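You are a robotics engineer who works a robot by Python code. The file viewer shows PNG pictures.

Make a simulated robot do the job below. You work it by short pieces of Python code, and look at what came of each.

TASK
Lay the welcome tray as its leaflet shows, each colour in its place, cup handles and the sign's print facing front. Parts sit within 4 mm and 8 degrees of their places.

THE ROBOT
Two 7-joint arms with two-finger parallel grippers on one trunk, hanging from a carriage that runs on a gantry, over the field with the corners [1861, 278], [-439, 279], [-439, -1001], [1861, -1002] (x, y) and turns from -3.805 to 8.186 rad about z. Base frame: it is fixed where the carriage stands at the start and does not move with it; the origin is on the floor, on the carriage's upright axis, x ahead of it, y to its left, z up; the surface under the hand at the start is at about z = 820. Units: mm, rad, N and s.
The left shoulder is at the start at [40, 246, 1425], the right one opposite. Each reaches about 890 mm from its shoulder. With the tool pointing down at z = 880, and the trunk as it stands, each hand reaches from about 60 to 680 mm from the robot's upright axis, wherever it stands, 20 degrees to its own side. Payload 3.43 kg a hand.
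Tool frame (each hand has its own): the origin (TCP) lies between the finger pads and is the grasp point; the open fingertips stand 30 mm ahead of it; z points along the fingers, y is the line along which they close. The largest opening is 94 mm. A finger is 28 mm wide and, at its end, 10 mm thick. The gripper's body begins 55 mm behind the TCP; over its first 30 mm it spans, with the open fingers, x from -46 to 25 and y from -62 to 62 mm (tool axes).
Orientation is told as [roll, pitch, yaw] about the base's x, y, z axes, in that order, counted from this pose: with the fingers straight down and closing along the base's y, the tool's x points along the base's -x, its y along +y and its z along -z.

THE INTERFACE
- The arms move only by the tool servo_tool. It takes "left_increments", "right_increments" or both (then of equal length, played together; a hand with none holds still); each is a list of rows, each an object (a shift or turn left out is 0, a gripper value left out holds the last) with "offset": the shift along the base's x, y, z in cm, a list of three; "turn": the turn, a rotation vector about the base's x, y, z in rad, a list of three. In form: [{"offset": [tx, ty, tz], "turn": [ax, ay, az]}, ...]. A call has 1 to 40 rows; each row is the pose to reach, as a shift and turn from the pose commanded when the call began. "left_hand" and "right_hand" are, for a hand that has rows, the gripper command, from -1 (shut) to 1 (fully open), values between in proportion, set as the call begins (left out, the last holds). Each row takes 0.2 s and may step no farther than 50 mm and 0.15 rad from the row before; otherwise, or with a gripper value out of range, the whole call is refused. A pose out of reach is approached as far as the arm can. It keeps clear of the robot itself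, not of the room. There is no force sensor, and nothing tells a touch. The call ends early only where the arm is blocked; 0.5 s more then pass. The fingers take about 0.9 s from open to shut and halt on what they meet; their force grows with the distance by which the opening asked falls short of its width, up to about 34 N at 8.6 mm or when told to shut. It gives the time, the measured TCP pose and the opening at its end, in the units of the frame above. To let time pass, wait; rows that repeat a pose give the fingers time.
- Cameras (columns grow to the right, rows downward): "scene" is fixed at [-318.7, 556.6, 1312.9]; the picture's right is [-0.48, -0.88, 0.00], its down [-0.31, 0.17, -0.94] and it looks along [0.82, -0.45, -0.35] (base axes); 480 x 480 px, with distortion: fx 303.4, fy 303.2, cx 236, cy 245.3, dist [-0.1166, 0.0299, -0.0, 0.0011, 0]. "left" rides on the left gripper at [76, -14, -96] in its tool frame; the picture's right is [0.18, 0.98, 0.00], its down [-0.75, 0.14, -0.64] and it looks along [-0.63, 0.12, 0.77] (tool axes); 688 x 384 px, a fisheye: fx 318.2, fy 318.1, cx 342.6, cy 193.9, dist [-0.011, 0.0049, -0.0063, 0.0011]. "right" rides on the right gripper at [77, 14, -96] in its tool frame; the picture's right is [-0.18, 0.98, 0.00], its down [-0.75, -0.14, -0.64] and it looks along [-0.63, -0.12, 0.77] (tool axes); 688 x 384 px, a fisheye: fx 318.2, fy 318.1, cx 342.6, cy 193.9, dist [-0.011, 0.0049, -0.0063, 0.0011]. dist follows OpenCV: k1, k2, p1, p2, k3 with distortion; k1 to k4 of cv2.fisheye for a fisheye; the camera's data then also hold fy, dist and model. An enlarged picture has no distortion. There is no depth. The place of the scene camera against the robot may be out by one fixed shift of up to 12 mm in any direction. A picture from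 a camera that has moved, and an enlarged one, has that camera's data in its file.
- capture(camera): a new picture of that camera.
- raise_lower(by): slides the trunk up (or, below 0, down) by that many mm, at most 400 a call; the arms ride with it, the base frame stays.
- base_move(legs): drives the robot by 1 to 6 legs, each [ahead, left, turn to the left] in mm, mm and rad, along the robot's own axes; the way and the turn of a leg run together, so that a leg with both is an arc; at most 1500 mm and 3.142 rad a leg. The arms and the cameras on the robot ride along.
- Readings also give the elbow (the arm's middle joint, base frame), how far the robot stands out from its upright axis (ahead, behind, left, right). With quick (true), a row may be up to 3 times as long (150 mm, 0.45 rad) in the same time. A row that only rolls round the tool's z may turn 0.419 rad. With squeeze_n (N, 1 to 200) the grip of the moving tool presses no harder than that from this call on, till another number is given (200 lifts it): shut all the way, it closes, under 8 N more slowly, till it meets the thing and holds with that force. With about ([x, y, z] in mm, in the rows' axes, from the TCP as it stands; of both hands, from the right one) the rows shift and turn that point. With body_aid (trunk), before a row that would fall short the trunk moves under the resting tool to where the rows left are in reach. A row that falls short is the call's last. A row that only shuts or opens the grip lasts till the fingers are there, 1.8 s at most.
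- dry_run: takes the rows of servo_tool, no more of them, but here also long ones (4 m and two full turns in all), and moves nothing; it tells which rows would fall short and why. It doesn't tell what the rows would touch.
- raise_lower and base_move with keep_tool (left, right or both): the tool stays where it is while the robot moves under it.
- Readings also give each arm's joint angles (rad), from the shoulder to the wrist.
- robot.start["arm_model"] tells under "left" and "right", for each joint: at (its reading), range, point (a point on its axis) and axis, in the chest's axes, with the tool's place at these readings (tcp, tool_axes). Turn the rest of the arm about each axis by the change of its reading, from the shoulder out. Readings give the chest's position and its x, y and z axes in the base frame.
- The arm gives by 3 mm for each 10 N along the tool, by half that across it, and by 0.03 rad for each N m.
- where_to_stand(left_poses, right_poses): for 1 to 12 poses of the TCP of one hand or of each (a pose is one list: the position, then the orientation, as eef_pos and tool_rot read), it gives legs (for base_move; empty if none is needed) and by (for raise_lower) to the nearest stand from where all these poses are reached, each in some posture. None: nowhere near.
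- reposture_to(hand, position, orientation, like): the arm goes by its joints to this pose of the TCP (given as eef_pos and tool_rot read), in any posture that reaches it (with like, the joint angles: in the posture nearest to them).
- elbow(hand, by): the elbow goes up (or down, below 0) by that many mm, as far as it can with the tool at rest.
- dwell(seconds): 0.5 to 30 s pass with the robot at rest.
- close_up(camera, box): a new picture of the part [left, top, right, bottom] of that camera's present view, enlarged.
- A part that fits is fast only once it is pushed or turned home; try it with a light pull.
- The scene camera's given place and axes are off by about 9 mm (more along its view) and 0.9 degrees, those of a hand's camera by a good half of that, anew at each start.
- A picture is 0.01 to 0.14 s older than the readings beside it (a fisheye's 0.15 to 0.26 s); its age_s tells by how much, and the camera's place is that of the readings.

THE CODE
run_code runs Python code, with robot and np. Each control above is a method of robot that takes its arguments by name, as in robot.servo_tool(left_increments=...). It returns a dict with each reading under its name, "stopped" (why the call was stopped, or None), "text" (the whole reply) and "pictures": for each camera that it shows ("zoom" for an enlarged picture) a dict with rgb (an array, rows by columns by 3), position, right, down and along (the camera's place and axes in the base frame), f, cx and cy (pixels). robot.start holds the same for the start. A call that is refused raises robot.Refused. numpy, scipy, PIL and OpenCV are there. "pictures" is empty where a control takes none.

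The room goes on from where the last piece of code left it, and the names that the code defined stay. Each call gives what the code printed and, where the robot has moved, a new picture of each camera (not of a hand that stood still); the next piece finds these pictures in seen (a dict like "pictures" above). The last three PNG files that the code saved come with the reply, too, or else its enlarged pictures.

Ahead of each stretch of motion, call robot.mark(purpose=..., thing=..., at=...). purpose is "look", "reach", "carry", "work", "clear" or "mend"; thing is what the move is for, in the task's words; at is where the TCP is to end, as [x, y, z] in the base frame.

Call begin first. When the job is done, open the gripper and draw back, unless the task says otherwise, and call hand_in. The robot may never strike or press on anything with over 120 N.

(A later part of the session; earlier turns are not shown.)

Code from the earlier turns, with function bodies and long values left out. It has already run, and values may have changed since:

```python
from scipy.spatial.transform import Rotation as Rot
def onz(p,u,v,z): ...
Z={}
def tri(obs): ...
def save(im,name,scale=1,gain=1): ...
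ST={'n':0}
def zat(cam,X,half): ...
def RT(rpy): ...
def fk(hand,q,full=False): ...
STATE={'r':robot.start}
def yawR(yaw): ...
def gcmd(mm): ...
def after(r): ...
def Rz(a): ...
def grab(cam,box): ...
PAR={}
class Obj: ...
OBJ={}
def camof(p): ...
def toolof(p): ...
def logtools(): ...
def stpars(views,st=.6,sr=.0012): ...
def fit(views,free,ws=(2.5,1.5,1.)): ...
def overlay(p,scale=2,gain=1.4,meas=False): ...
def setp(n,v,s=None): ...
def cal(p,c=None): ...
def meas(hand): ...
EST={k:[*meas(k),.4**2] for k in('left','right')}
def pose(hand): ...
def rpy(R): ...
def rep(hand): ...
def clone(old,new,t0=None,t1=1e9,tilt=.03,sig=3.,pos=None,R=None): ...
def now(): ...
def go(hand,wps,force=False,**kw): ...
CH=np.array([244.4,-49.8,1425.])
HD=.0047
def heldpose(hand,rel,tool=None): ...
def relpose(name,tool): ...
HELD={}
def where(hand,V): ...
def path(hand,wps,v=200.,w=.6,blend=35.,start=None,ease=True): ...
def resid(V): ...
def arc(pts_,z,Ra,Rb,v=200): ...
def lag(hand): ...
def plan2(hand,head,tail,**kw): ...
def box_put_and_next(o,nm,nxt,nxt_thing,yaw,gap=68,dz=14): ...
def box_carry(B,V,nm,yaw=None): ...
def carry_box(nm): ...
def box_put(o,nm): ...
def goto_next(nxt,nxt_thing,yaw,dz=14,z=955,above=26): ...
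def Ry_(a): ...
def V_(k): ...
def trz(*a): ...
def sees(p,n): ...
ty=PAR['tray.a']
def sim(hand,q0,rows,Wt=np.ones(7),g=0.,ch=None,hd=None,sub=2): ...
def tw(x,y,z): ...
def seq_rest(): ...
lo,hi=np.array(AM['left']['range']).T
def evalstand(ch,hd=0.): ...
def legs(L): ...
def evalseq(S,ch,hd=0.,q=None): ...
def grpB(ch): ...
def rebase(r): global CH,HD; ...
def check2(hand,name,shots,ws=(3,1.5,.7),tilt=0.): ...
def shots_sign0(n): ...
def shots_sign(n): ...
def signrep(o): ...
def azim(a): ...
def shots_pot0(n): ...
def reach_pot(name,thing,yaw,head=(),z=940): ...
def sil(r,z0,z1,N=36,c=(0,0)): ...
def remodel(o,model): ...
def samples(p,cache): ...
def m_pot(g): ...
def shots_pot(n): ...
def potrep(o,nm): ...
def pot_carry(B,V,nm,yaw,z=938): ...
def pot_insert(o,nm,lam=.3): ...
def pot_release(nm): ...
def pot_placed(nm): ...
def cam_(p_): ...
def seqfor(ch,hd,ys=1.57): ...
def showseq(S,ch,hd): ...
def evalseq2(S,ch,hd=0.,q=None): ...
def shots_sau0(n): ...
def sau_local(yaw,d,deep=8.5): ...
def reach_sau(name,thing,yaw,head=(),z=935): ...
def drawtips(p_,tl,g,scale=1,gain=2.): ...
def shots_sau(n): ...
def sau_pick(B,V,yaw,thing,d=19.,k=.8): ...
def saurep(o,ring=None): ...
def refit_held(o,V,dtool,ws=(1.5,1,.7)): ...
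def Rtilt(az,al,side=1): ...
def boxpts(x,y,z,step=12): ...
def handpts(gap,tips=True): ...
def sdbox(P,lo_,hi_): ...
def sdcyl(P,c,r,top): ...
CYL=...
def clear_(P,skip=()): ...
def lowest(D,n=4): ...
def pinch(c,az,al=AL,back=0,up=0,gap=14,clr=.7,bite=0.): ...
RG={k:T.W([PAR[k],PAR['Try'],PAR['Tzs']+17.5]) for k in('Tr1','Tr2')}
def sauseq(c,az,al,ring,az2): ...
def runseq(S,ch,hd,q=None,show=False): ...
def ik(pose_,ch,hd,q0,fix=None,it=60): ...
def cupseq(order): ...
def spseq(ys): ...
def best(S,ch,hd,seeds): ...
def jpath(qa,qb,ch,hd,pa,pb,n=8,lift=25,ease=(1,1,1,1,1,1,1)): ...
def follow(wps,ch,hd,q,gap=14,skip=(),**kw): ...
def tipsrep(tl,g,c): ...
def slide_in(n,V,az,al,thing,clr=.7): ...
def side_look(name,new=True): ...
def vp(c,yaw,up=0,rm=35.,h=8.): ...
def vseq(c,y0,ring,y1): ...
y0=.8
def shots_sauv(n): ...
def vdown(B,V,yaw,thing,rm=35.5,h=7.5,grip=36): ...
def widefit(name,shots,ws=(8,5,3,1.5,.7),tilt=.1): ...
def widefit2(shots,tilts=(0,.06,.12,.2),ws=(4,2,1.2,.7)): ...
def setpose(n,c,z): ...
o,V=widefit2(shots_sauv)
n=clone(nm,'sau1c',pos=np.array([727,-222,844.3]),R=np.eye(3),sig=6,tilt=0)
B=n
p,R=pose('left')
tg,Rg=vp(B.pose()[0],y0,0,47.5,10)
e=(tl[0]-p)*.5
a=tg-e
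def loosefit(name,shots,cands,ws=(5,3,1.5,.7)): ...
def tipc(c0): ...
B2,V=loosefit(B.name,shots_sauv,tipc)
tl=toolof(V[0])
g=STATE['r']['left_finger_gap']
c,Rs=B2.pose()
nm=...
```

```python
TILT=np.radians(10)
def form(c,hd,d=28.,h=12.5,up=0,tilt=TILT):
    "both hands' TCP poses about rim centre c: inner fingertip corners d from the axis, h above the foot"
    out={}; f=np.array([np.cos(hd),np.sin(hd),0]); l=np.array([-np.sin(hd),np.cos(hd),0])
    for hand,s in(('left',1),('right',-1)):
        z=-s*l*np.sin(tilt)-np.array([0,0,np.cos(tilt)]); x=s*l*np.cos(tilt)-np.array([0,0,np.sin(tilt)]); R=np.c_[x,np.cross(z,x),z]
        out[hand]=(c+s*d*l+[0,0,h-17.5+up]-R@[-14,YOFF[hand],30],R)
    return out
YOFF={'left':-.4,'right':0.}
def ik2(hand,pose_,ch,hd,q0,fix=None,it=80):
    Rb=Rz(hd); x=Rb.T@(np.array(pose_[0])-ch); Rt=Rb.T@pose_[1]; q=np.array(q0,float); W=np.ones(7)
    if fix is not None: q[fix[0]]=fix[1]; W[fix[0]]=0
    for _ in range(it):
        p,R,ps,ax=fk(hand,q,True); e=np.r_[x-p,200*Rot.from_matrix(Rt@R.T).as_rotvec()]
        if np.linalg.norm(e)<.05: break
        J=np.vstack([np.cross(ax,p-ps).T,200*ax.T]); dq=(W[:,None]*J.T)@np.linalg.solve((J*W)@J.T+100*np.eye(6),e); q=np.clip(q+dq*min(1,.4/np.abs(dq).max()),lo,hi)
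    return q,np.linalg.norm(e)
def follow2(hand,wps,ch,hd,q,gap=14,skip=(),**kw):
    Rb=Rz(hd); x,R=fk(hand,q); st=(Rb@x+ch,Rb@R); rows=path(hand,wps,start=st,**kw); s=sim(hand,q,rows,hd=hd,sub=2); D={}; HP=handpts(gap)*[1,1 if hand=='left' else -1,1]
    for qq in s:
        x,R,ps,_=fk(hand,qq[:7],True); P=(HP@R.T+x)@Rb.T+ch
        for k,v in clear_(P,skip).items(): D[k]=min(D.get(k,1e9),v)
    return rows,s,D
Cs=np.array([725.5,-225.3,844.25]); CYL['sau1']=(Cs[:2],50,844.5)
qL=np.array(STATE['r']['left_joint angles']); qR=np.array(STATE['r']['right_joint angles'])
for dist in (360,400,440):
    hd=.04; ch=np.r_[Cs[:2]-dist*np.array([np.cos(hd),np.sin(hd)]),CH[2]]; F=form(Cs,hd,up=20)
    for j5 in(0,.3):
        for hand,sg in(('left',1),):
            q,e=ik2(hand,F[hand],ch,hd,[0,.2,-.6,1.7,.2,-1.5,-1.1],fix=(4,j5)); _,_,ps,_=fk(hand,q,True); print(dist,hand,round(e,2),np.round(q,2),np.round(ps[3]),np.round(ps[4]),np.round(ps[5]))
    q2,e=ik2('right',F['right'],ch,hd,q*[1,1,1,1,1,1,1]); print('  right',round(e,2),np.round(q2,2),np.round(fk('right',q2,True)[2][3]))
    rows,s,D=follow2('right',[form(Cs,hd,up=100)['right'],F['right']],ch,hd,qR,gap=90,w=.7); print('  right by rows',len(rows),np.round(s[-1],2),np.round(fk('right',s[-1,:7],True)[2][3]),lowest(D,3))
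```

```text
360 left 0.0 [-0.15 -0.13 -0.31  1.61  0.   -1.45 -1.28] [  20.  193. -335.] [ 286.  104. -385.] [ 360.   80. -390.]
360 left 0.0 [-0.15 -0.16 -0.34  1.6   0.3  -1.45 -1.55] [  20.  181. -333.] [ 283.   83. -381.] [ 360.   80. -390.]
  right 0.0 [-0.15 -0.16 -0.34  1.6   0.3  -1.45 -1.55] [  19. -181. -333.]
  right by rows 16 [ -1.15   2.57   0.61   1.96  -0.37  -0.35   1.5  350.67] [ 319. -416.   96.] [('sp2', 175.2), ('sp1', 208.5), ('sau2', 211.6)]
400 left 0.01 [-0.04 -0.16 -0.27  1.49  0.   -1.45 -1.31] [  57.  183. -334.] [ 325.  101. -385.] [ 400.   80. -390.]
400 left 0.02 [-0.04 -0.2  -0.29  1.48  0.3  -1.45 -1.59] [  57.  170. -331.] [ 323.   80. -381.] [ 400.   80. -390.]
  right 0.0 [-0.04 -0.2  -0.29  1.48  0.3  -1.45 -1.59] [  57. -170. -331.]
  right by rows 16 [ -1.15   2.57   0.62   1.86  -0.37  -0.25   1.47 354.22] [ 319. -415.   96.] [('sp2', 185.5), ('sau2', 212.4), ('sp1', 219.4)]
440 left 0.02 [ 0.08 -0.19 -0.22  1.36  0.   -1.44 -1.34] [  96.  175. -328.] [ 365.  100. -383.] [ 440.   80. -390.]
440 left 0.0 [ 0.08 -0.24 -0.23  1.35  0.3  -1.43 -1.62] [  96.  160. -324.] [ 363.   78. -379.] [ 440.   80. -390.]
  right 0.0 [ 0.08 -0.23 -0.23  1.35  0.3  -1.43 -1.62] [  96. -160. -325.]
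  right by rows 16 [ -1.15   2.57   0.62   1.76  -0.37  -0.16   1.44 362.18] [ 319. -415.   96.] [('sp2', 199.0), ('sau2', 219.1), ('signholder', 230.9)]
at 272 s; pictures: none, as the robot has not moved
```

```python
for cz in(CH[2],CH[2]-60,CH[2]-120):
  for dist in (300,350,400):
    hd=.04; ch=np.r_[Cs[:2]-dist*np.array([np.cos(hd),np.sin(hd)]),cz]; F=form(Cs,hd,up=0)
    for j5 in(-.3,-.7,-1.):
        q,e=ik2('left',F['left'],ch,hd,[0,.2,-.6,1.7,.2,-1.5,-1.1],fix=(4,j5)); _,_,ps,_=fk('left',q,True)
        s=sim('left',q,path('left',[form(Cs,hd,up=75)['left']],start=F['left']),hd=hd)
        print(round(cz),dist,round(e,2),np.round(q,2),'up75',np.round(s[-1,:7],2),np.round(ps[3]),np.round(ps[4]))
```

```text
1464 300 0.01 [-0.26 -0.02 -0.37  1.67 -0.3  -1.37 -0.93] up75 [-0.31 -0.08 -0.33  1.9  -0.34 -1.58 -0.95] [ -18.  230. -335.] [ 239.  128. -403.]
1464 300 0.01 [-0.17  0.07 -0.39  1.64 -0.7  -1.33 -0.48] up75 [-0.28 -0.15 -0.19  1.86 -0.87 -1.6  -0.56] [  10.  257. -339.] [ 265.  149. -403.]
1464 300 0.02 [-0.03  0.2  -0.55  1.59 -1.   -1.21 -0.02] up75 [-0.19 -0.27 -0.02  1.76 -1.47 -1.67 -0.1 ] [  58.  296. -336.] [ 299.  157. -396.]
1464 350 0.0 [-0.14 -0.08 -0.3   1.56 -0.3  -1.39 -0.99] up75 [-0.18 -0.14 -0.27  1.78 -0.33 -1.6  -1.  ] [  23.  211. -338.] [ 286.  124. -404.]
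1464 350 0.0 [-0.07 -0.   -0.32  1.51 -0.7  -1.35 -0.56] up75 [-0.14 -0.19 -0.14  1.74 -0.85 -1.62 -0.61] [  48.  236. -340.] [ 310.  147. -404.]
1464 350 0.02 [ 0.06  0.11 -0.45  1.46 -1.   -1.23 -0.13] up75 [-0.04 -0.27  0.02  1.62 -1.47 -1.67 -0.12] [  87.  271. -336.] [ 341.  156. -397.]
1464 400 0.02 [-0.   -0.12 -0.25  1.41 -0.3  -1.39 -1.02] up75 [-0.05 -0.18 -0.21  1.65 -0.33 -1.61 -1.03] [  69.  199. -336.] [ 335.  122. -403.]
1464 400 0.0 [ 0.07 -0.04 -0.28  1.36 -0.7  -1.34 -0.59] up75 [ 0.   -0.21 -0.1   1.59 -0.85 -1.61 -0.62] [  93.  225. -335.] [ 358.  145. -403.]
1464 400 0.01 [ 0.19  0.08 -0.44  1.3  -1.   -1.2  -0.16] up75 [ 0.13 -0.22 -0.01  1.44 -1.47 -1.61 -0.04] [ 132.  259. -327.] [ 389.  156. -395.]
1404 300 0.01 [-0.3  -0.06 -0.34  1.86 -0.3  -1.54 -0.96] up75 [-0.32 -0.13 -0.34  2.06 -0.31 -1.75 -0.99] [ -33.  215. -331.] [ 236.  124. -356.]
1404 300 0.0 [-0.28 -0.09 -0.25  1.83 -0.7  -1.54 -0.65] up75 [-0.33 -0.27 -0.17  2.04 -0.74 -1.78 -0.77] [ -22.  208. -332.] [ 253.  142. -359.]
1404 300 0.02 [-0.24 -0.11 -0.2   1.8  -1.   -1.54 -0.4 ] up75 [-0.32 -0.4  -0.04  2.01 -1.05 -1.82 -0.61] [  -9.  203. -334.] [ 270.  151. -361.]
1404 350 0.01 [-0.18 -0.12 -0.28  1.74 -0.3  -1.56 -1.02] up75 [-0.19 -0.19 -0.27  1.94 -0.31 -1.77 -1.04] [  10.  196. -335.] [ 284.  121. -357.]
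1404 350 0.0 [-0.15 -0.14 -0.2   1.71 -0.7  -1.56 -0.7 ] up75 [-0.18 -0.31 -0.11  1.91 -0.73 -1.8  -0.8 ] [  22.  192. -335.] [ 300.  139. -360.]
1404 350 0.01 [-0.1  -0.15 -0.14  1.67 -1.   -1.56 -0.44] up75 [-0.16 -0.4   0.02  1.88 -1.05 -1.85 -0.63] [  36.  190. -336.] [ 317.  150. -362.]
1404 400 0.02 [-0.04 -0.16 -0.23  1.61 -0.3  -1.56 -1.05] up75 [-0.05 -0.23 -0.21  1.8  -0.31 -1.77 -1.07] [  56.  184. -334.] [ 333.  118. -356.]
1404 400 0.0 [-0.   -0.17 -0.15  1.57 -0.7  -1.56 -0.72] up75 [-0.03 -0.33 -0.05  1.76 -0.74 -1.8  -0.8 ] [  69.  186. -333.] [ 349.  138. -360.]
1404 400 0.02 [ 0.04 -0.16 -0.11  1.52 -1.   -1.55 -0.45] up75 [ 0.01 -0.4   0.09  1.72 -1.07 -1.85 -0.6 ] [  86.  189. -332.] [ 366.  150. -361.]
1344 300 0.0 [-0.32 -0.11 -0.34  2.02 -0.3  -1.71 -0.99] up75 [-0.3  -0.18 -0.36  2.19 -0.29 -1.93 -1.01] [ -38.  197. -328.] [ 236.  120. -308.]
1344 300 0.01 [-0.33 -0.23 -0.2   2.   -0.7  -1.73 -0.76] up75 [-0.34 -0.37 -0.19  2.17 -0.68 -1.96 -0.86] [ -36.  164. -321.] [ 247.  133. -312.]
1344 300 0.0 [-0.31 -0.33 -0.08  1.97 -1.   -1.77 -0.6 ] up75 [-0.34 -0.4  -0.13  2.17 -0.83 -1.98 -0.81] [ -28.  134. -314.] [ 257.  140. -316.]
1344 350 0.0 [-0.19 -0.17 -0.27  1.9  -0.3  -1.73 -1.04] up75 [-0.16 -0.24 -0.28  2.06 -0.29 -1.94 -1.05] [   7.  179. -332.] [ 284.  116. -309.]
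1344 350 0.01 [-0.18 -0.27 -0.13  1.88 -0.7  -1.75 -0.8 ] up75 [-0.18 -0.4  -0.12  2.04 -0.68 -1.97 -0.89] [  12.  151. -325.] [ 295.  130. -313.]
1344 350 0.0 [-0.16 -0.36 -0.02  1.84 -1.   -1.79 -0.62] up75 [-0.17 -0.4  -0.06  2.04 -0.8  -1.99 -0.84] [  22.  127. -318.] [ 306.  138. -318.]
1344 400 0.0 [-0.05 -0.21 -0.21  1.76 -0.3  -1.73 -1.07] up75 [-0.02 -0.28 -0.22  1.92 -0.29 -1.94 -1.08] [  54.  168. -331.] [ 333.  114. -309.]
1344 400 0.01 [-0.03 -0.29 -0.08  1.73 -0.7  -1.75 -0.81] up75 [-0.02 -0.4  -0.05  1.9  -0.68 -1.97 -0.89] [  61.  147. -325.] [ 345.  130. -313.]
1344 400 0.0 [ 0.   -0.35  0.03  1.69 -1.   -1.79 -0.61] up75 [-0.01 -0.4   0.03  1.89 -0.83 -2.   -0.82] [  72.  129. -318.] [ 357.  139. -318.]
at 272 s; pictures: none, as the robot has not moved
```

```python
sc_=cal(dict(seen['scene'],cam='scene'))
print('table corners',[np.round(onz(sc_,u,v,820)) for u,v in((37,385),(50,281),(384,275))])
hdP=.04; chP=np.r_[Cs[:2]-320*np.array([np.cos(hdP),np.sin(hdP)]),CH[2]]; print(chP)
F=form(Cs,hdP,up=20); qF,e=ik2('left',F['left'],chP,hdP,[0,.2,-.6,1.7,.2,-1.5,-1.1],fix=(4,-.35)); print(np.round(qF,2))
# right arm: end of the unfolding, in the chest's frame
Fr=form(Cs,hdP,up=130)['right']; pr_c=Rz(hdP).T@(Fr[0]-chP)+[0,-110,0]; Rr_c=Rz(hdP).T@Fr[1]
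for j5 in(0,-.2,-.4):
    qE,e=ik2('right',(pr_c,Rr_c),np.zeros(3),0,qF,fix=(4,j5)); rows,s,D=follow2('right',[form(Cs,hdP,up=60)['right'],F['right']],chP,hdP,qE,gap=90,w=.7)
    print(j5,round(e,2),np.round(qE,2),'->',np.round(s[-1],2),'minj2 %.2f'%s[:,1].min(),lowest(D,2))
qE,e=ik2('right',(pr_c,Rr_c),np.zeros(3),0,qF,fix=(4,-.2))
for t in np.linspace(0,1,11):
    x,R,ps,_=fk('right',qR+(qE-qR)*t,True); P=(handpts(94)*[1,-1,1]@R.T+x)@Rz(HD).T+CH; print(np.round(Rz(HD)@x+CH),'low %.0f'%P[:,2].min(),np.round(R[:,2],2),lowest(clear_(P),1))
# left arm
qa=sim('left',qL,path('left',[(pose('left')[0]+[0,0,70],None)]))[-1,:7]; pa=pose('left')[0]+[0,0,70]; Ra=pose('left')[1]
x0,R0=fk('left',qa); tgt=(Rz(hdP).T@(pa-chP),Rz(hdP).T@Ra); qk=sim('left',qa,path('left',[tgt],start=(x0,R0)),hd=0.)[-1,:7]; print('left after the drive',np.round(qk,2))
for j5v in(-.35,0,.5,1.):
    qb,_=ik2('left',form(Cs,hdP,up=75)['left'],chP,hdP,qF,fix=(4,j5v)); W=jpath(qk,qb,chP,hdP,pa,form(Cs+[-25,0,0],hdP,up=75)['left'][0],lift=10)+[F['left']]
    rows,s,D=follow2('left',W,chP,hdP,qk,gap=90,w=.7,blend=20); print(j5v,len(rows),np.round(s[-1],2),'minj2 %.2f'%s[:,1].min(),'cam %.2f'%np.maximum(s[:,5]+1.79,np.maximum(-.65-s[:,6],s[:,6]-.2)).min(),lowest(D,3))
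```

```text
table corners [array([293., 710., 820.]), array([834., 703., 820.]), array([ 311., -423.,  820.])]
[ 405.75596587 -238.09658694 1463.7       ]
[-0.22 -0.05 -0.32  1.69 -0.35 -1.44 -0.92]
0 0.05 [-0.33 -0.16 -0.08  2.11  0.   -1.78 -1.55] -> [-0.25 -0.09 -0.37  1.7   0.04 -1.44 -1.27  0.  ] minj2 -0.14 [('sp2', 12.4), ('signholder', 14.3)]
-0.2 0.02 [-0.33 -0.23  0.    2.11 -0.2  -1.78 -1.45] -> [-0.24 -0.07 -0.35  1.7  -0.14 -1.44 -1.11  0.  ] minj2 -0.21 [('sp2', 12.4), ('signholder', 14.3)]
-0.4 0.04 [-0.32 -0.3   0.08  2.1  -0.4  -1.79 -1.35] -> [-0.23 -0.06 -0.33  1.7  -0.32 -1.44 -0.94  0.  ] minj2 -0.27 [('sp2', 12.4), ('signholder', 14.3)]
[ 725. -764. 1217.] low 1187 [-0. -0. -1.] [('mat', 360.3)]
[ 730. -804. 1187.] low 1154 [ 0.19  0.05 -0.98] [('mat', 327.7)]
[ 728. -833. 1153.] low 1115 [ 0.36  0.05 -0.93] [('mat', 287.7)]
[ 718. -851. 1117.] low 1070 [ 0.49  0.   -0.87] [('mat', 243.2)]
[ 703. -855. 1079.] low 1025 [ 0.56 -0.08 -0.82] [('mat', 198.2)]
[ 681. -843. 1041.] low 983 [ 0.57 -0.17 -0.8 ] [('mat', 156.0)]
[ 656. -812. 1005.] low 947 [ 0.52 -0.23 -0.82] [('mat', 120.3)]
[ 629. -762.  977.] low 923 [ 0.41 -0.25 -0.88] [('mat', 95.8)]
[ 603. -693.  962.] low 914 [ 0.28 -0.18 -0.94] [('mat', 86.9)]
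[ 580. -609.  966.] low 928 [ 0.14 -0.04 -0.99] [('mat', 101.5)]
[ 561. -517.  996.] low 964 [ 0.    0.17 -0.98] [('mat', 137.6)]
left after the drive [-0.13  0.16 -0.77  1.86  0.23 -1.66  1.32]
-0.35 21 [-0.16 -0.01 -0.31  1.66 -0.75 -1.41 -0.53  0.  ] minj2 -0.13 cam 0.16 [('sp1', 1.8), ('sau1', 15.0), ('sp2', 22.7)]
0 21 [-0.16 -0.01 -0.31  1.66 -0.74 -1.41 -0.53  0.  ] minj2 -0.13 cam 0.16 [('sp1', 1.8), ('sau1', 15.0), ('sp2', 22.7)]
0.5 21 [-0.16 -0.01 -0.31  1.66 -0.74 -1.41 -0.53  0.  ] minj2 -0.13 cam 0.15 [('sp1', 1.8), ('sau1', 15.0), ('sp2', 22.7)]
1.0 21 [-0.16 -0.01 -0.31  1.66 -0.74 -1.41 -0.53  0.  ] minj2 -0.13 cam 0.15 [('sp1', 1.8), ('sau1', 15.0), ('sp2', 22.7)]
at 272 s; pictures: none, as the robot has not moved
```

```python
for k in('sp1','sp2'): CYL.pop(k,None)
_clear0=clear_
SPOON={'sp1':(800,-182),'sp2':(800,-231.7)}
def clear_(P,skip=()):
    D=_clear0(P,skip)
    for k,c in SPOON.items():
        if k not in skip: D[k]=float(min(sdbox(P,(c[0]-4.5,c[1]-11,898),(c[0]+4,c[1]+11,941)).min(),sdcyl(P,c,3.5,902).min(),sdcyl(P,c,7.5,857).min()))
    return D
def stretch(rows,n):
    A=np.array([[0.]*6]+[list(r['offset'])+list(r.get('turn',[0,0,0])) for r in rows]); s=np.linspace(0,len(rows),n+1)[1:]
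    B=np.array([np.interp(s,np.arange(len(A)),A[:,i]) for i in range(6)]).T
    return [{'offset':[float(a) for a in b[:3]],'turn':[float(a) for a in b[3:]]} for b in B]
def rows2(WL,WR,**kw):
    a=path('left',WL,**kw) if WL else [{'offset':[0,0,0]}]; b=path('right',WR,**kw) if WR else [{'offset':[0,0,0]}]; n=max(len(a),len(b))
    return (a if len(a)==n else stretch(a,n)),(b if len(b)==n else stretch(b,n))
def go2(WL,WR,grip=None,settle=False,contact=False,dry=False,extra={},**kw):
    a,b=rows2(WL,WR,**kw); t=robot.dry_run(left_increments=a,right_increments=b)['text']
    if dry: print(len(a),t); return
    if 'short' in t: raise RuntimeError(t)
    arg=dict(left_increments=a,right_increments=b,**extra)
    if grip is not None: arg['left_hand']=arg['right_hand']=-1. if grip=='shut' else gcmd(grip)
    r=robot.servo_tool(**arg); after(r)
    for hand,rows in(('left',a),('right',b)):
        p,R,v=EST[hand]; EST[hand]=[p+np.array(rows[-1]['offset'])*10,Rot.from_rotvec(rows[-1].get('turn',[0,0,0])).as_matrix()@R,v]
        if r['stopped']: EST[hand]=[*meas(hand),v]
    if 'short' in r['text'] or r['stopped']: print(r['text'])
    if settle: after(robot.dwell(seconds=.5))
    rep('left'); rep('right')
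    if r['stopped']: raise RuntimeError(r['stopped'])
    return r
p,R=pose('left'); robot.mark(purpose='mend',thing='first saucer',at=list(map(float,p+[0,0,70])))
go('left',[(p+[0,0,9],None,12),(p+[0,0,70],None,110)],blend=15)
Fr=form(Cs,hdP,up=110)['right']; pr_c=Rz(hdP).T@(Fr[0]-chP)+[0,-110,0]; Rr_c=Rz(hdP).T@Fr[1]
qE,e=ik2('right',(pr_c,Rr_c),np.zeros(3),0,qF,fix=(4,0.)); pE=Rz(HD)@pr_c+CH; RE=Rz(HD)@Rr_c; print(np.round(qE,2),np.round(pE),np.round(rpy(RE),3),np.abs(RT(rpy(RE))-RE).max())
robot.mark(purpose='reach',thing='first saucer',at=list(map(float,form(Cs,hdP)['right'][0])))
r=robot.reposture_to(hand='right',position=list(map(float,pE)),orientation=list(map(float,rpy(RE))),like=list(map(float,qE))); print(r['text'][:400])
after(r); EST['right']=[pE,RE,.16]; rep('right')
```

```text
t 274.3 left meas [ 690.9 -192.8  937. ] [0.0006 0.0025 0.4379] aim [ 690.8 -191.8  937.2] gap 16.0 q [ 0.15 -0.03 -0.22  1.48  0.08 -1.64  0.86]
[-0.34 -0.16 -0.07  2.06  0.   -1.73 -1.56] [ 561. -517.  976.] [ 0.114 -0.129  0.926] 4.924038510267792e-09
time: 279.6
left_eef_pos: [691.2, -193.7, 936.3]
left_tool_rot: [0.002, -0.001, 0.796]
left_finger_gap: 16.0
left_joint angles: [0.154, -0.028, -0.22, 1.48, 0.077, -1.637, 0.862]
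left_elbow: [332.0, -149.7, 1132.5]
right_eef_pos: [560.5, -517.5, 977.0]
right_tool_rot: [0.116, -0.126, 0.931]
right_finger_gap: 94.0
right_joint angles: [-0.291, -0.007, -0.262, 2.042, 0.511, -1.745, -1.112]
right_elbo
t 279.6 right meas [ 561.4 -517.8  976.4] [ 0.1526 -0.0774  0.5725] aim [ 560.9 -517.3  976.4] gap 94.0 q [-0.29 -0.01 -0.26  2.04  0.51 -1.74 -1.11]
at 280 s; pictures: scene, right, left
```

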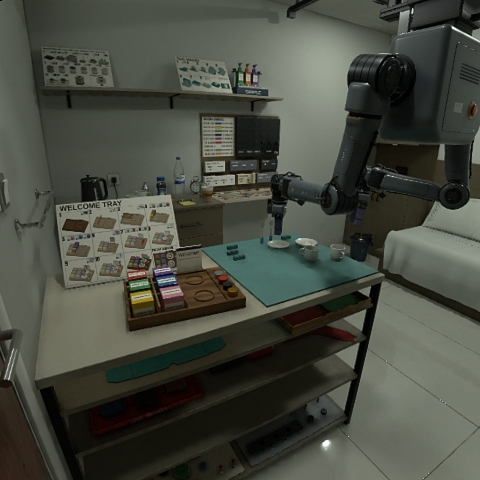

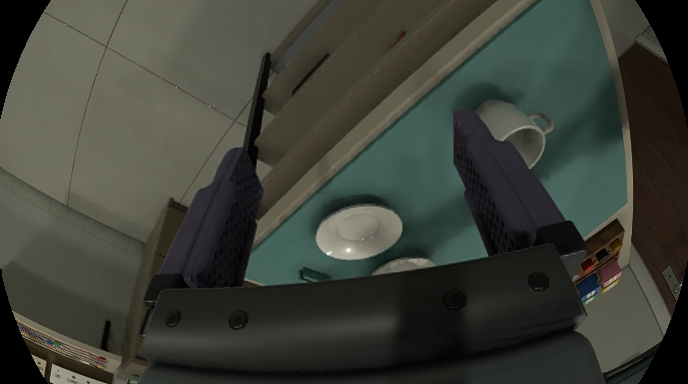

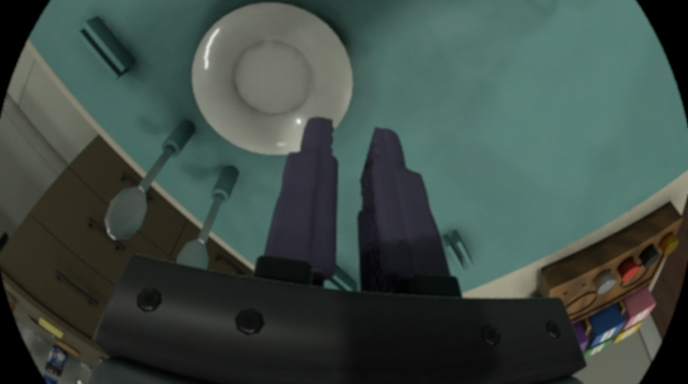

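```python
import types,dis
R0=np.diag([-1.,1,-1])
def gl(code):
    s={i.argval for i in dis.get_instructions(code) if i.opname=='LOAD_GLOBAL'}
    for c_ in code.co_consts:
        if isinstance(c_,types.CodeType): s|=gl(c_)
    return s
use={}
for nm_,f_ in list(globals().items()):
    fs=[f_] if isinstance(f_,types.FunctionType) else [v for v in vars(f_).values() if isinstance(v,types.FunctionType)] if f_ is Obj else []
    for ff in fs:
        if ff.__globals__ is not globals(): continue
        for g_ in gl(ff.__code__):
            if g_ in globals() and not callable(globals()[g_]) and not isinstance(globals()[g_],types.ModuleType): use.setdefault(g_,[]).append(nm_)
print({k_:v[:3] for k_,v in use.items()})
EST['left']=[EST['left'][0],yawR(.798),.16]; EST['right']=[pE,RT([0.114,-0.129,0.926]),.16]; logtools(); rep('left'); rep('right')
```

```text
{'robot': ['zoom', 'grab', 'after'], 'STATE': ['grab', 'after', 'rep'], 'ST': ['grab', 'after', 'clone'], 'VIEWS': ['grab', 'now', 'gfit'], 'CUR': ['zat', 'after', 'refresh'], 'OBS': ['add', 'ba_points'], 'Z': ['add', 'V_'], 'CAL': ['ba_points', 'gfit'], 'SIG': ['ba_points'], 'R0': ['RT', 'rpy'], 'AM': ['fk', 'check', 'manifold'], 'lo': ['ik', 'evalseq', 'evalseq2'], 'hi': ['ik', 'evalseq', 'evalseq2'], 'LOG': ['after', 'mounts', 'logtools'], 'EST': ['pose', 'rep', 'kal'], 'PAR': ['par', 'Obj', 'Obj'], 'PRI': ['par', 'solve', 'setp'], 'OBJ': ['Obj', 'visible', 'samples'], 'MR': ['toolof', 'upd_mount', 'meas'], 'MT': ['toolof', 'upd_mount', 'meas'], 'TOOLS': ['visible', 'logtools'], 'SD': ['solve', 'showo', 'gfit'], 'CMDLOG': ['_go'], 'HD': ['manifold', 'sim', 'rebase'], 'CH': ['manifold', 'rebase', 'azim'], 'h': ['cloud', 'seq_rest'], 'T': ['intray', 'shots_long', 'shots_short'], 'CAMP': ['gfit'], 'HELD': ['track', 'release',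 'hold'], 'ty': ['where', 'nudge', 'box_put_and_next'], 'n': ['onplane'], 'A': ['onplane'], 'CELL': ['box_hover', 'box_put_and_next', 'box_put'], 'ht': ['box_hover'], 'PLACED': ['box_put_and_next', 'check_placed', 'box_put'], 'tR': ['Ry_'], 'GY': ['signrep'], 'GX': ['signrep'], 'HOLE': ['potrep', 'pot_carry', 'pot_insert'], 'THING': ['pot_carry', 'pot_insert', 'pot_release'], 'HB': ['handpts'], 'SPOON': ['clear_'], 'RG': ['sauseq', 'vseq'], 'Rg': ['tipc'], 'YOFF': ['form'], 'RTRAY': ['_clear0'], 'TRAY0': ['_clear0'], 'CYL': ['_clear0']}
t 279.6 left meas [ 691.1 -192.6  936.7] [ 0.0014 -0.0001  0.7968] aim [ 690.8 -191.8  937.2] gap 16.0 q [ 0.15 -0.03 -0.22  1.48  0.08 -1.64  0.86]
t 279.6 right meas [ 561.4 -517.8  976.4] [ 0.1156 -0.1272  0.9299] aim [ 560.9 -517.3  976.4] gap 94.0 q [-0.29 -0.01 -0.26  2.04  0.51 -1.74 -1.11]
at 280 s; pictures: none, as the robot has not moved
```

```python
n=clone(B2.name,'sau1d',pos=Cs.copy(),R=np.eye(3),sig=5,tilt=0); n.pp=n.pp[:3]
zat('left',[n.W([0,0,0])],62); zat('scene',[n.W([0,0,0])],65); zat('scene',[OBJ['sau2'].W([0,0,0])],65); zat('left',[[800,-207,870]],60)
V=now(); print(fit(V,stpars(V)+n.pp,ws=(6,3,1.5,.7)),np.round(n.pose()[0],2)); resid(V)
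Cs=n.pose()[0]; CYL['sau1']=(Cs[:2],50,844.5)
hdP=.04; chP=np.r_[Cs[:2]-315*np.array([np.cos(hdP),np.sin(hdP)]),CH[2]]; F=form(Cs,hdP,up=18); print(chP)
qL=np.array(STATE['r']['left_joint angles']); qR=np.array(STATE['r']['right_joint angles']); pa,Ra=pose('left')
tgt=(Rz(hdP).T@(pa-chP),Rz(hdP).T@Ra); qk=sim('left',qL,path('left',[tgt],start=fk('left',qL)),hd=0.)[-1,:7]; print('left after the drive',np.round(qk,2))
def turnpath(pa,Ra,pb,Rb,bump,hd,n=8,lift=10):
    rv=Rot.from_matrix(Rb@Ra.T).as_rotvec(); W=[]
    for s in np.arange(1,n+1)/n:
        W.append((pa+(pb-pa)*s+[0,0,lift*np.sin(np.pi*s)],Rot.from_rotvec(Rz(hd)@np.array(bump,float)*np.sin(np.pi*s)).as_matrix()@Rot.from_rotvec(rv*s).as_matrix()@Ra))
    return W
for bump in([0,0,0],[0,-.2,0],[0,.2,0],[.2,0,0],[-.2,0,0],[0,-.35,0]):
    W=turnpath(pa,Ra,*form(Cs+[-15,0,0],hdP,up=60)['left'],bump,hdP)+[F['left']]
    rows,s,D=follow2('left',W,chP,hdP,qk,gap=90,w=.7,blend=20); print(bump,len(rows),np.round(s[-1],2),'minj2 %.2f'%s[:,1].min(),'cam %.2f'%np.maximum(s[:,5]+1.79,np.maximum(-.65-s[:,6],s[:,6]-.2)).min(),lowest(D,3))
rows,s,D=follow2('right',[form(Cs+[-15,-25,0],hdP,up=60)['right'],F['right']],chP,hdP,qR,gap=90,w=.7,blend=20); print('right',len(rows),np.round(s[-1],2),'minj2 %.2f'%s[:,1].min(),lowest(D,3))
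```

```text
(478, 0.049) [ 725.04 -224.66  844.39]
{'sau1d': (415, 0.04), 'cup1': (39, 0.34), 'sau2': (24, 0.46)}
[ 410.29341315 -237.25413718 1463.7       ]
left after the drive [-0.13  0.16 -0.79  1.87  0.24 -1.66  1.32]
[0, 0, 0] 20 [-0.15  0.01 -0.32  1.65 -0.81 -1.39 -0.45  0.  ] minj2 -0.09 cam 0.23 [('sp1', 8.5), ('sau1', 13.2), ('sp2', 24.1)]
[0, -0.2, 0] 21 [-0.07  0.09 -0.39  1.61 -1.06 -1.32 -0.12  0.  ] minj2 -0.06 cam 0.29 [('sp1', 8.5), ('sau1', 13.2), ('sp2', 24.1)]
[0, 0.2, 0] 21 [-0.18 -0.   -0.32  1.67 -0.7  -1.4  -0.56  0.  ] minj2 -0.15 cam 0.04 [('sp1', 8.5), ('sau1', 13.2), ('sp2', 24.1)]
[0.2, 0, 0] 21 [-0.17  0.01 -0.32  1.66 -0.76 -1.4  -0.5   0.  ] minj2 -0.06 cam 0.11 [('sp1', 8.5), ('sau1', 13.2), ('sp2', 24.1)]
[-0.2, 0, 0] 21 [-0.14  0.02 -0.33  1.65 -0.85 -1.38 -0.4   0.  ] minj2 -0.18 cam 0.26 [('sp1', 8.5), ('sau1', 13.2), ('sp2', 24.1)]
[0, -0.35, 0] 21 [ 0.19  0.31 -0.77  1.58 -1.21 -1.06  0.4   0.  ] minj2 0.19 cam 0.56 [('sp1', 8.5), ('sau1', 13.2), ('sp2', 24.1)]
right 9 [-0.27 -0.11 -0.39  1.7   0.25 -1.43 -1.47  0.  ] minj2 -0.11 [('sau1', 13.2), ('signholder', 13.9), ('sp2', 14.5)]
at 280 s; pictures: 1377_zoom.png, 1378_zoom.png, 1379_zoom.png
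```

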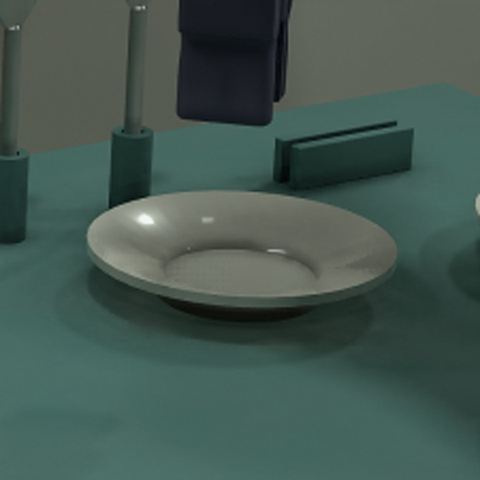

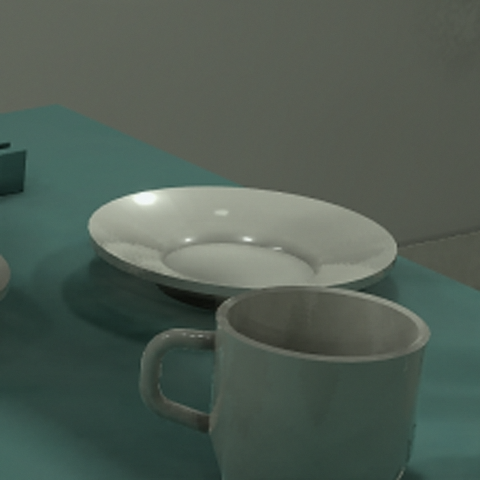

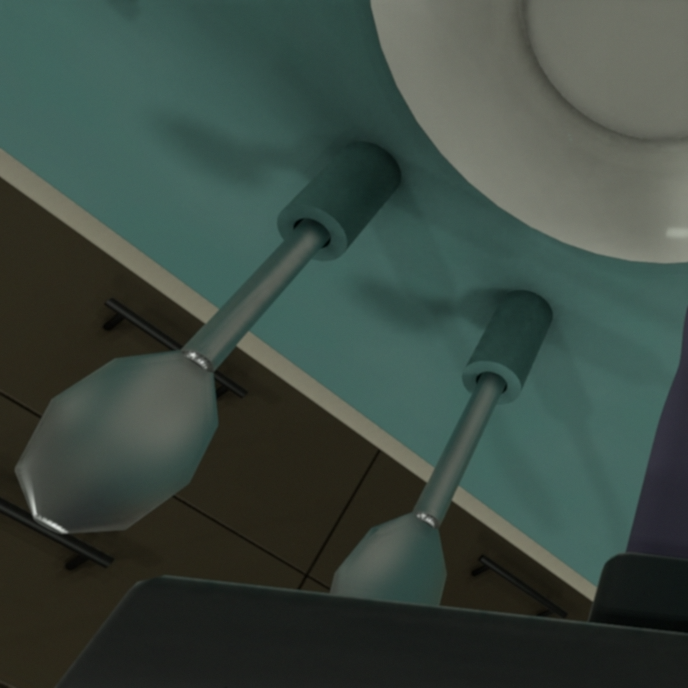

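```python
Z['L190sp']=V[-1]; A_=camof(Z['L174sp1']); B_=camof(Z['L190sp'])
for nm,a,b in [('hold R',(475,120),(312,233)),('neck R',(268,131),(198,360)),('tip R',(62,144),(30,505)),('hold L',(517,329),(490,381)),('neck L',(318,358),(428,520))]:
    X,r=tri([(A_,*a),(B_,*b)]); print(nm,np.round(X,1),r)
dd=Rz(HD).T@(chP-CH); th=hdP-HD; chord=Rz(-th/2)[:2,:2]@dd[:2]
robot.mark(purpose='reach',thing='first saucer',at=list(map(float,form(Cs,hdP)['left'][0])))
r=robot.base_move(legs=[[float(chord[0]),float(chord[1]),float(th)]],keep_tool='left'); print(r['stopped'],r['text'][-200:] if r['stopped'] else ''); rebase(r); rep('right')
pa,Ra=pose('left'); qL=np.array(STATE['r']['left_joint angles']); qR=np.array(STATE['r']['right_joint angles'])
WL=turnpath(pa,Ra,*form(Cs+[-15,8,0],hdP,up=60)['left'],[.1,.1,0],hdP)+[F['left']+(60,)]
WR=[form(Cs+[-15,-50,0],hdP,up=70)['right']+(25,),F['right']+(70,)]
for hand,W,q in(('left',WL,qL),('right',WR,qR)):
    rows,s,D=follow2(hand,W,CH,HD,q,gap=90,w=.7,blend=20); print(hand,len(rows),np.round(s[-1],2),'minj2 %.2f'%s[:,1].min(),lowest(D,3))
go2(WL,WR,dry=True,w=.7,blend=20)
F0=form(Cs,hdP); go2(WL+[F0['left']],WR+[F0['right']],dry=True,w=.7,blend=20)
```

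```text
hold R [ 806.3 -234.   854.8] [1.0, 1.0]
neck R [ 804.9 -233.8  899.9] [1.2, 1.2]
tip R [ 806.8 -235.6  936.7] [3.0, 3.0]
hold L [ 806.9 -183.   854.6] [1.7, 1.7]
neck L [ 805.3 -182.9  899.6] [1.2, 1.2]
None 
chest [ 408.2 -237.5 1464.1] 0.03200507565970465
t 285.4 left meas [ 689.9 -193.7  936.8] [0.0005 0.0006 0.7902] aim [ 689.9 -193.7  936.8] gap 16.0 q [-0.13  0.16 -0.79  1.86  0.26 -1.66  1.31]
t 285.4 right meas [ 735.2 -384.2  976.1] [ 0.1148 -0.1261  0.8797] aim [ 735.2 -384.2  976.1] gap 94.0 q [-0.29 -0.01 -0.26  2.04  0.51 -1.74 -1.11]
left 23 [-0.18 -0.   -0.31  1.67 -0.7  -1.4  -0.56  0.  ] minj2 -0.10 [('sp1', 8.5), ('sau1', 13.2), ('sp2', 24.1)]
right 23 [-0.26 -0.11 -0.4   1.69  0.26 -1.43 -1.48  0.  ] minj2 -0.11 [('sau1', 13.2), ('signholder', 13.5), ('sp2', 14.5)]
23 every row is in reach
24 every row is in reach
at 285 s; pictures: scene, right
```

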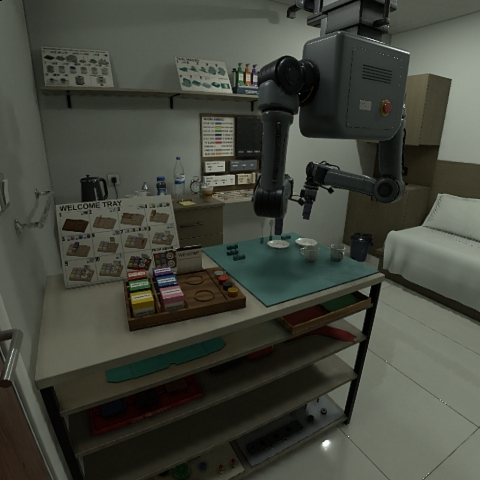

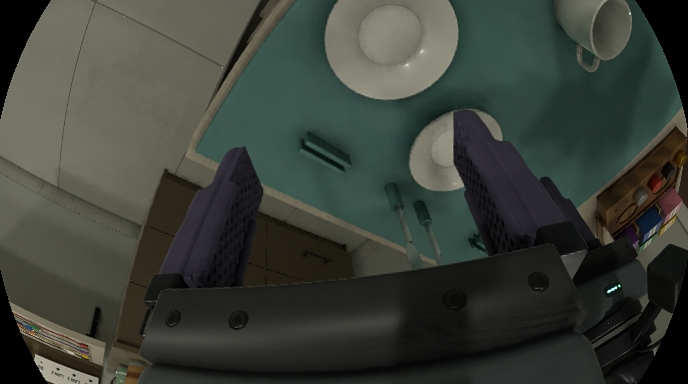

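```python
from scipy.spatial import cKDTree
def handgap(WL,WR,gap=89,**kw):
    a,b=rows2(WL,WR,**kw); out=[]; HP=handpts(gap)
    for ra,rb in zip(a,b):
        P=[]
        for hand,r_,m in(('left',ra,1),('right',rb,-1)):
            p,R=pose(hand); P.append(p+np.array(r_['offset'])*10+(HP*[1,m,1])@(Rot.from_rotvec(r_.get('turn',[0,0,0])).as_matrix()@R).T)
        out.append(cKDTree(P[0]).query(P[1])[0].min())
    return np.round(out)
hg=handgap(WL,WR,w=.7,blend=20); print(hg); assert hg.min()>20
go2(WL,WR,grip=89,settle=True,w=.7,blend=20)
def shots2(n):
    zat('left',[n.W([0,0,0])],66); zat('right',[n.W([0,0,0])],66); zat('scene',[n.W([0,0,0])],70)
def show2(V,gain=1.3):
    save(np.hstack([overlay(V[0],.75,gain)[:516,:516],overlay(V[1],.75,gain)[:516,:516],overlay(V[2],516/480,gain)[:516,:516]]),'a.png')
def corners2(c,Rs=np.eye(3),hd=None):
    hd=HD if hd is None else hd
    for hand in('left','right'):
        tl=toolof([p for p in now() if p['cam']==hand][0]); g=STATE['r'][hand+'_finger_gap']; p,R=pose(hand)
        P=[Rz(hd).T@Rs.T@(tl[0]+tl[1]@[-14,YOFF[hand]+s*g/2,30]-c)+[0,0,17.5] for s in(-1,1)]
        print(hand,'corners',np.round(P,1).tolist(),'r',np.round([np.hypot(*q[:2]) for q in P],1),'seen-aim',np.round(tl[0]-p,1),'meas-aim',np.round(meas(hand)[0]-p,1))
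B,V=check2('left','sau1d',shots2); show2(V); corners2(B.pose()[0],hd=hdP)
```

```text
[75. 78. 75. 72. 71. 69. 66. 63. 61. 61. 59. 58. 57. 59. 62. 66. 68. 65. 55. 43. 32. 25. 22.]
t 290.9 left meas [ 725.4 -178.   883.7] [-0.     -0.1733 -1.5322] aim [ 723.6 -177.7  884.5] gap 88.8 q [-0.18 -0.01 -0.31  1.66 -0.68 -1.4  -0.58]
t 290.9 right meas [ 728.4 -270.9  882.2] [-0.0022 -0.1744  1.6091] aim [ 726.9 -271.6  884.5] gap 89.0 q [-0.26 -0.11 -0.4   1.69  0.23 -1.43 -1.45]
sau1d^193 (767, 0.078) moved [ 0.61 -0.4  -0.5 ] [0. 0. 0.]
{'sau1d^193': (694, 0.06), 'sau2': (73, 0.38)}
seen-aim [ 2.25 -0.2  -1.23] [ 0.0022 -0.0002 -0.0008]
left corners [[-42.8, 28.0, 29.7], [46.0, 27.9, 29.8]] r [51.1 53.8] seen-aim [ 2.2 -0.4 -1.2] meas-aim [ 1.8 -0.3 -0.8]
right corners [[46.1, -27.3, 28.1], [-42.9, -27.0, 27.9]] r [53.5 50.7] seen-aim [ 2.   0.5 -3. ] meas-aim [ 1.5  0.7 -2.3]
at 291 s; pictures: scene, right, left, a.png
```

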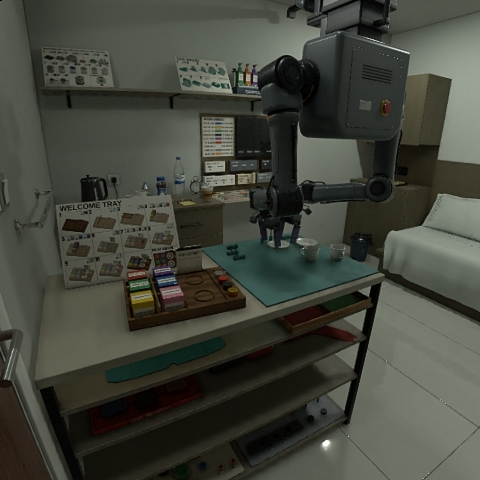

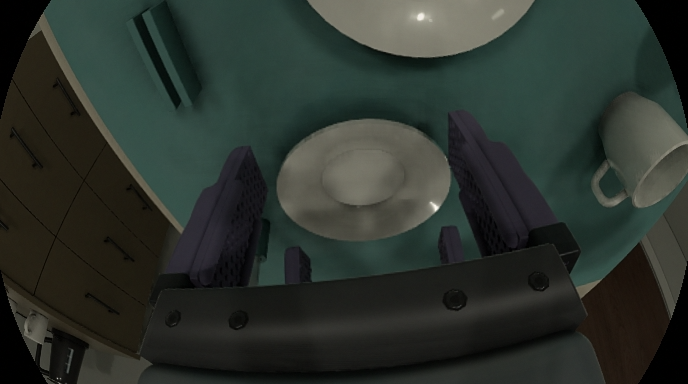

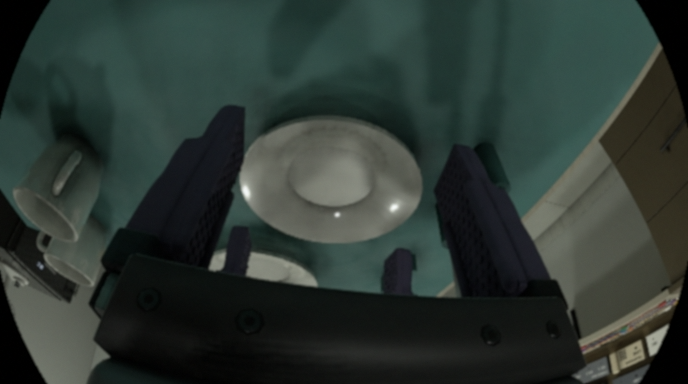

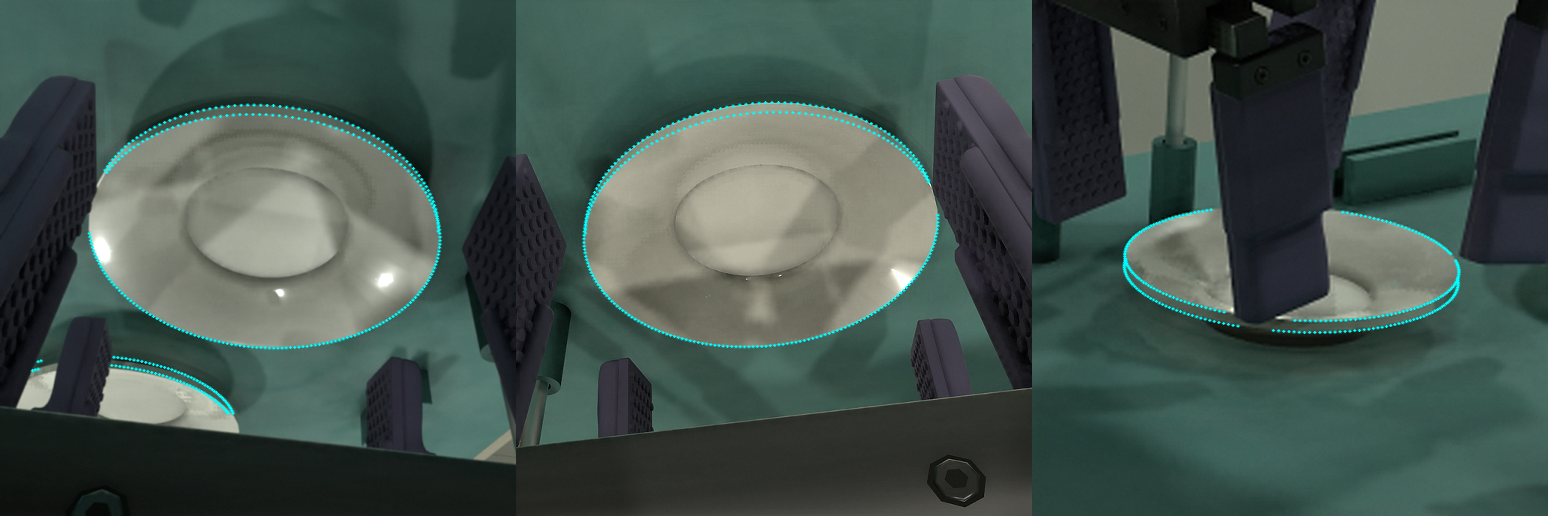

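```python
NEW={}
for k_ in('sau2','cup1','cup2'):
    c0=OBJ[k_].pose()[0]; OBJ[k_].t1=176
    n=clone(k_,k_+'m',t0=177,pos=c0+[3,-3,0],R=np.eye(3),sig=6,tilt=0); n.pp=n.pp[:2]; NEW[k_]=(n,c0)
zat('scene',[[533,-248,870],[495,-353,870]],50); zat('scene',[[686,-351,844]],65); grab('right',[280,0,560,90]); grab('right',[570,70,688,230]); grab('left',[0,120,130,300])
V=now(); free=stpars(V)+B.pp+[p_ for n,_ in NEW.values() for p_ in n.pp]
print(fit(V,free,ws=(6,4,2,1,.7))); resid(V)
for k_,(n,c0) in NEW.items(): print(k_,np.round(n.pose()[0],1),'moved',np.round(n.pose()[0]-c0,1))
print(np.round(B.pose()[0],2)); corners2(B.pose()[0],hd=hdP)
save(np.hstack([overlay(V[3],1,1.3),overlay(V[4],1,1.3)]),'a.png')
```

```text
(1975, 0.056)
{'sau1d^193': (1113, 0.05), 'sau2m': (599, 0.05), 'cup1m': (204, 0.18), 'cup2m': (59, 0.08)}
sau2 [ 688.6 -354.8  844.3] moved [ 2.5 -3.3  0. ]
cup1 [ 536.7 -251.2  883.7] moved [ 3.1 -3.   0. ]
cup2 [ 497.7 -356.1  882.7] moved [ 2.6 -2.6  0. ]
[ 725.32 -224.72  844.38]
left corners [[-42.8, 28.0, 29.8], [46.0, 27.9, 29.9]] r [51.2 53.8] seen-aim [ 1.9 -0.  -0.7] meas-aim [ 1.8 -0.3 -0.8]
right corners [[46.1, -27.2, 28.0], [-42.9, -26.9, 27.8]] r [53.5 50.7] seen-aim [ 1.7  0.9 -2.6] meas-aim [ 1.5  0.7 -2.3]
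at 291 s; pictures: a.png
```

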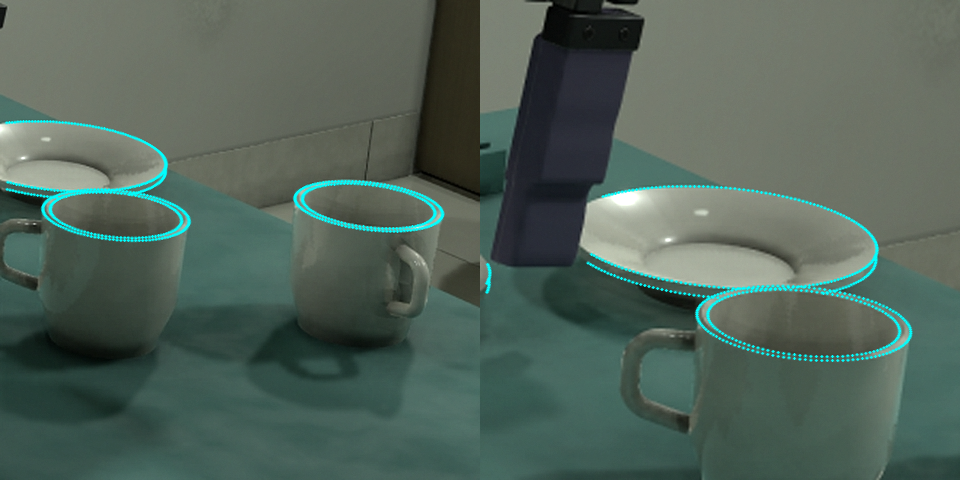

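```python
for k_,nm in(('sau2','sau2m'),('cup1','cup1m'),('cup2','cup2m')): CYL[k_]=(OBJ[nm].pose()[0][:2],)+CYL[k_][1:]
SPOON={'sp1':(803,-185),'sp2':(803,-235)}
def down2(c,hd,thing,h=11.5,d=28.,k=1.):
    Ft=form(c,hd,d=d,h=h); W={}
    for hand in('left','right'):
        e,_=lag(hand); p,R=pose(hand); a=Ft[hand][0]-k*e; W[hand]=[(np.r_[a[:2],p[2]-5],Ft[hand][1],25),(a,None,30)]
    robot.mark(purpose='reach',thing=thing,at=list(map(float,Ft['left'][0])))
    go2(W['left'],W['right'],blend=10,contact=True,settle=True)
down2(B.pose()[0],hdP,'first saucer')
B2,V=check2('left',B.name,shots2); show2(V); corners2(B2.pose()[0],hd=hdP)
```

```text
t 293.0 left meas [ 721.3 -178.4  864.5] [ 0.     -0.1737 -1.5327] aim [ 722.  -177.7  866.2] gap 88.8 q [-0.16  0.03 -0.36  1.61 -0.64 -1.34 -0.57]
t 293.0 right meas [ 726.3 -270.8  867.3] [-0.0024 -0.1754  1.61  ] aim [ 725.5 -272.6  868.1] gap 89.0 q [-0.26 -0.12 -0.38  1.65  0.21 -1.38 -1.45]
sau1d^195 (689, 0.044) moved [-0.29 -0.07 -0.01] [0. 0. 0.]
{'sau1d^195': (689, 0.04)}
seen-aim [ 0.05  0.03 -1.27] [ 0.001  -0.0003 -0.0011]
left corners [[-45.9, 28.3, 10.9], [42.9, 28.2, 10.9]] r [53.9 51.3] seen-aim [ 0.1  0.  -1.3] meas-aim [-0.7 -0.7 -1.7]
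right corners [[43.8, -27.2, 13.1], [-45.2, -27.1, 12.9]] r [51.6 52.7] seen-aim [ 0.6  1.6 -1.2] meas-aim [ 0.8  1.7 -0.8]
at 293 s; pictures: scene, right, left, a.png
```

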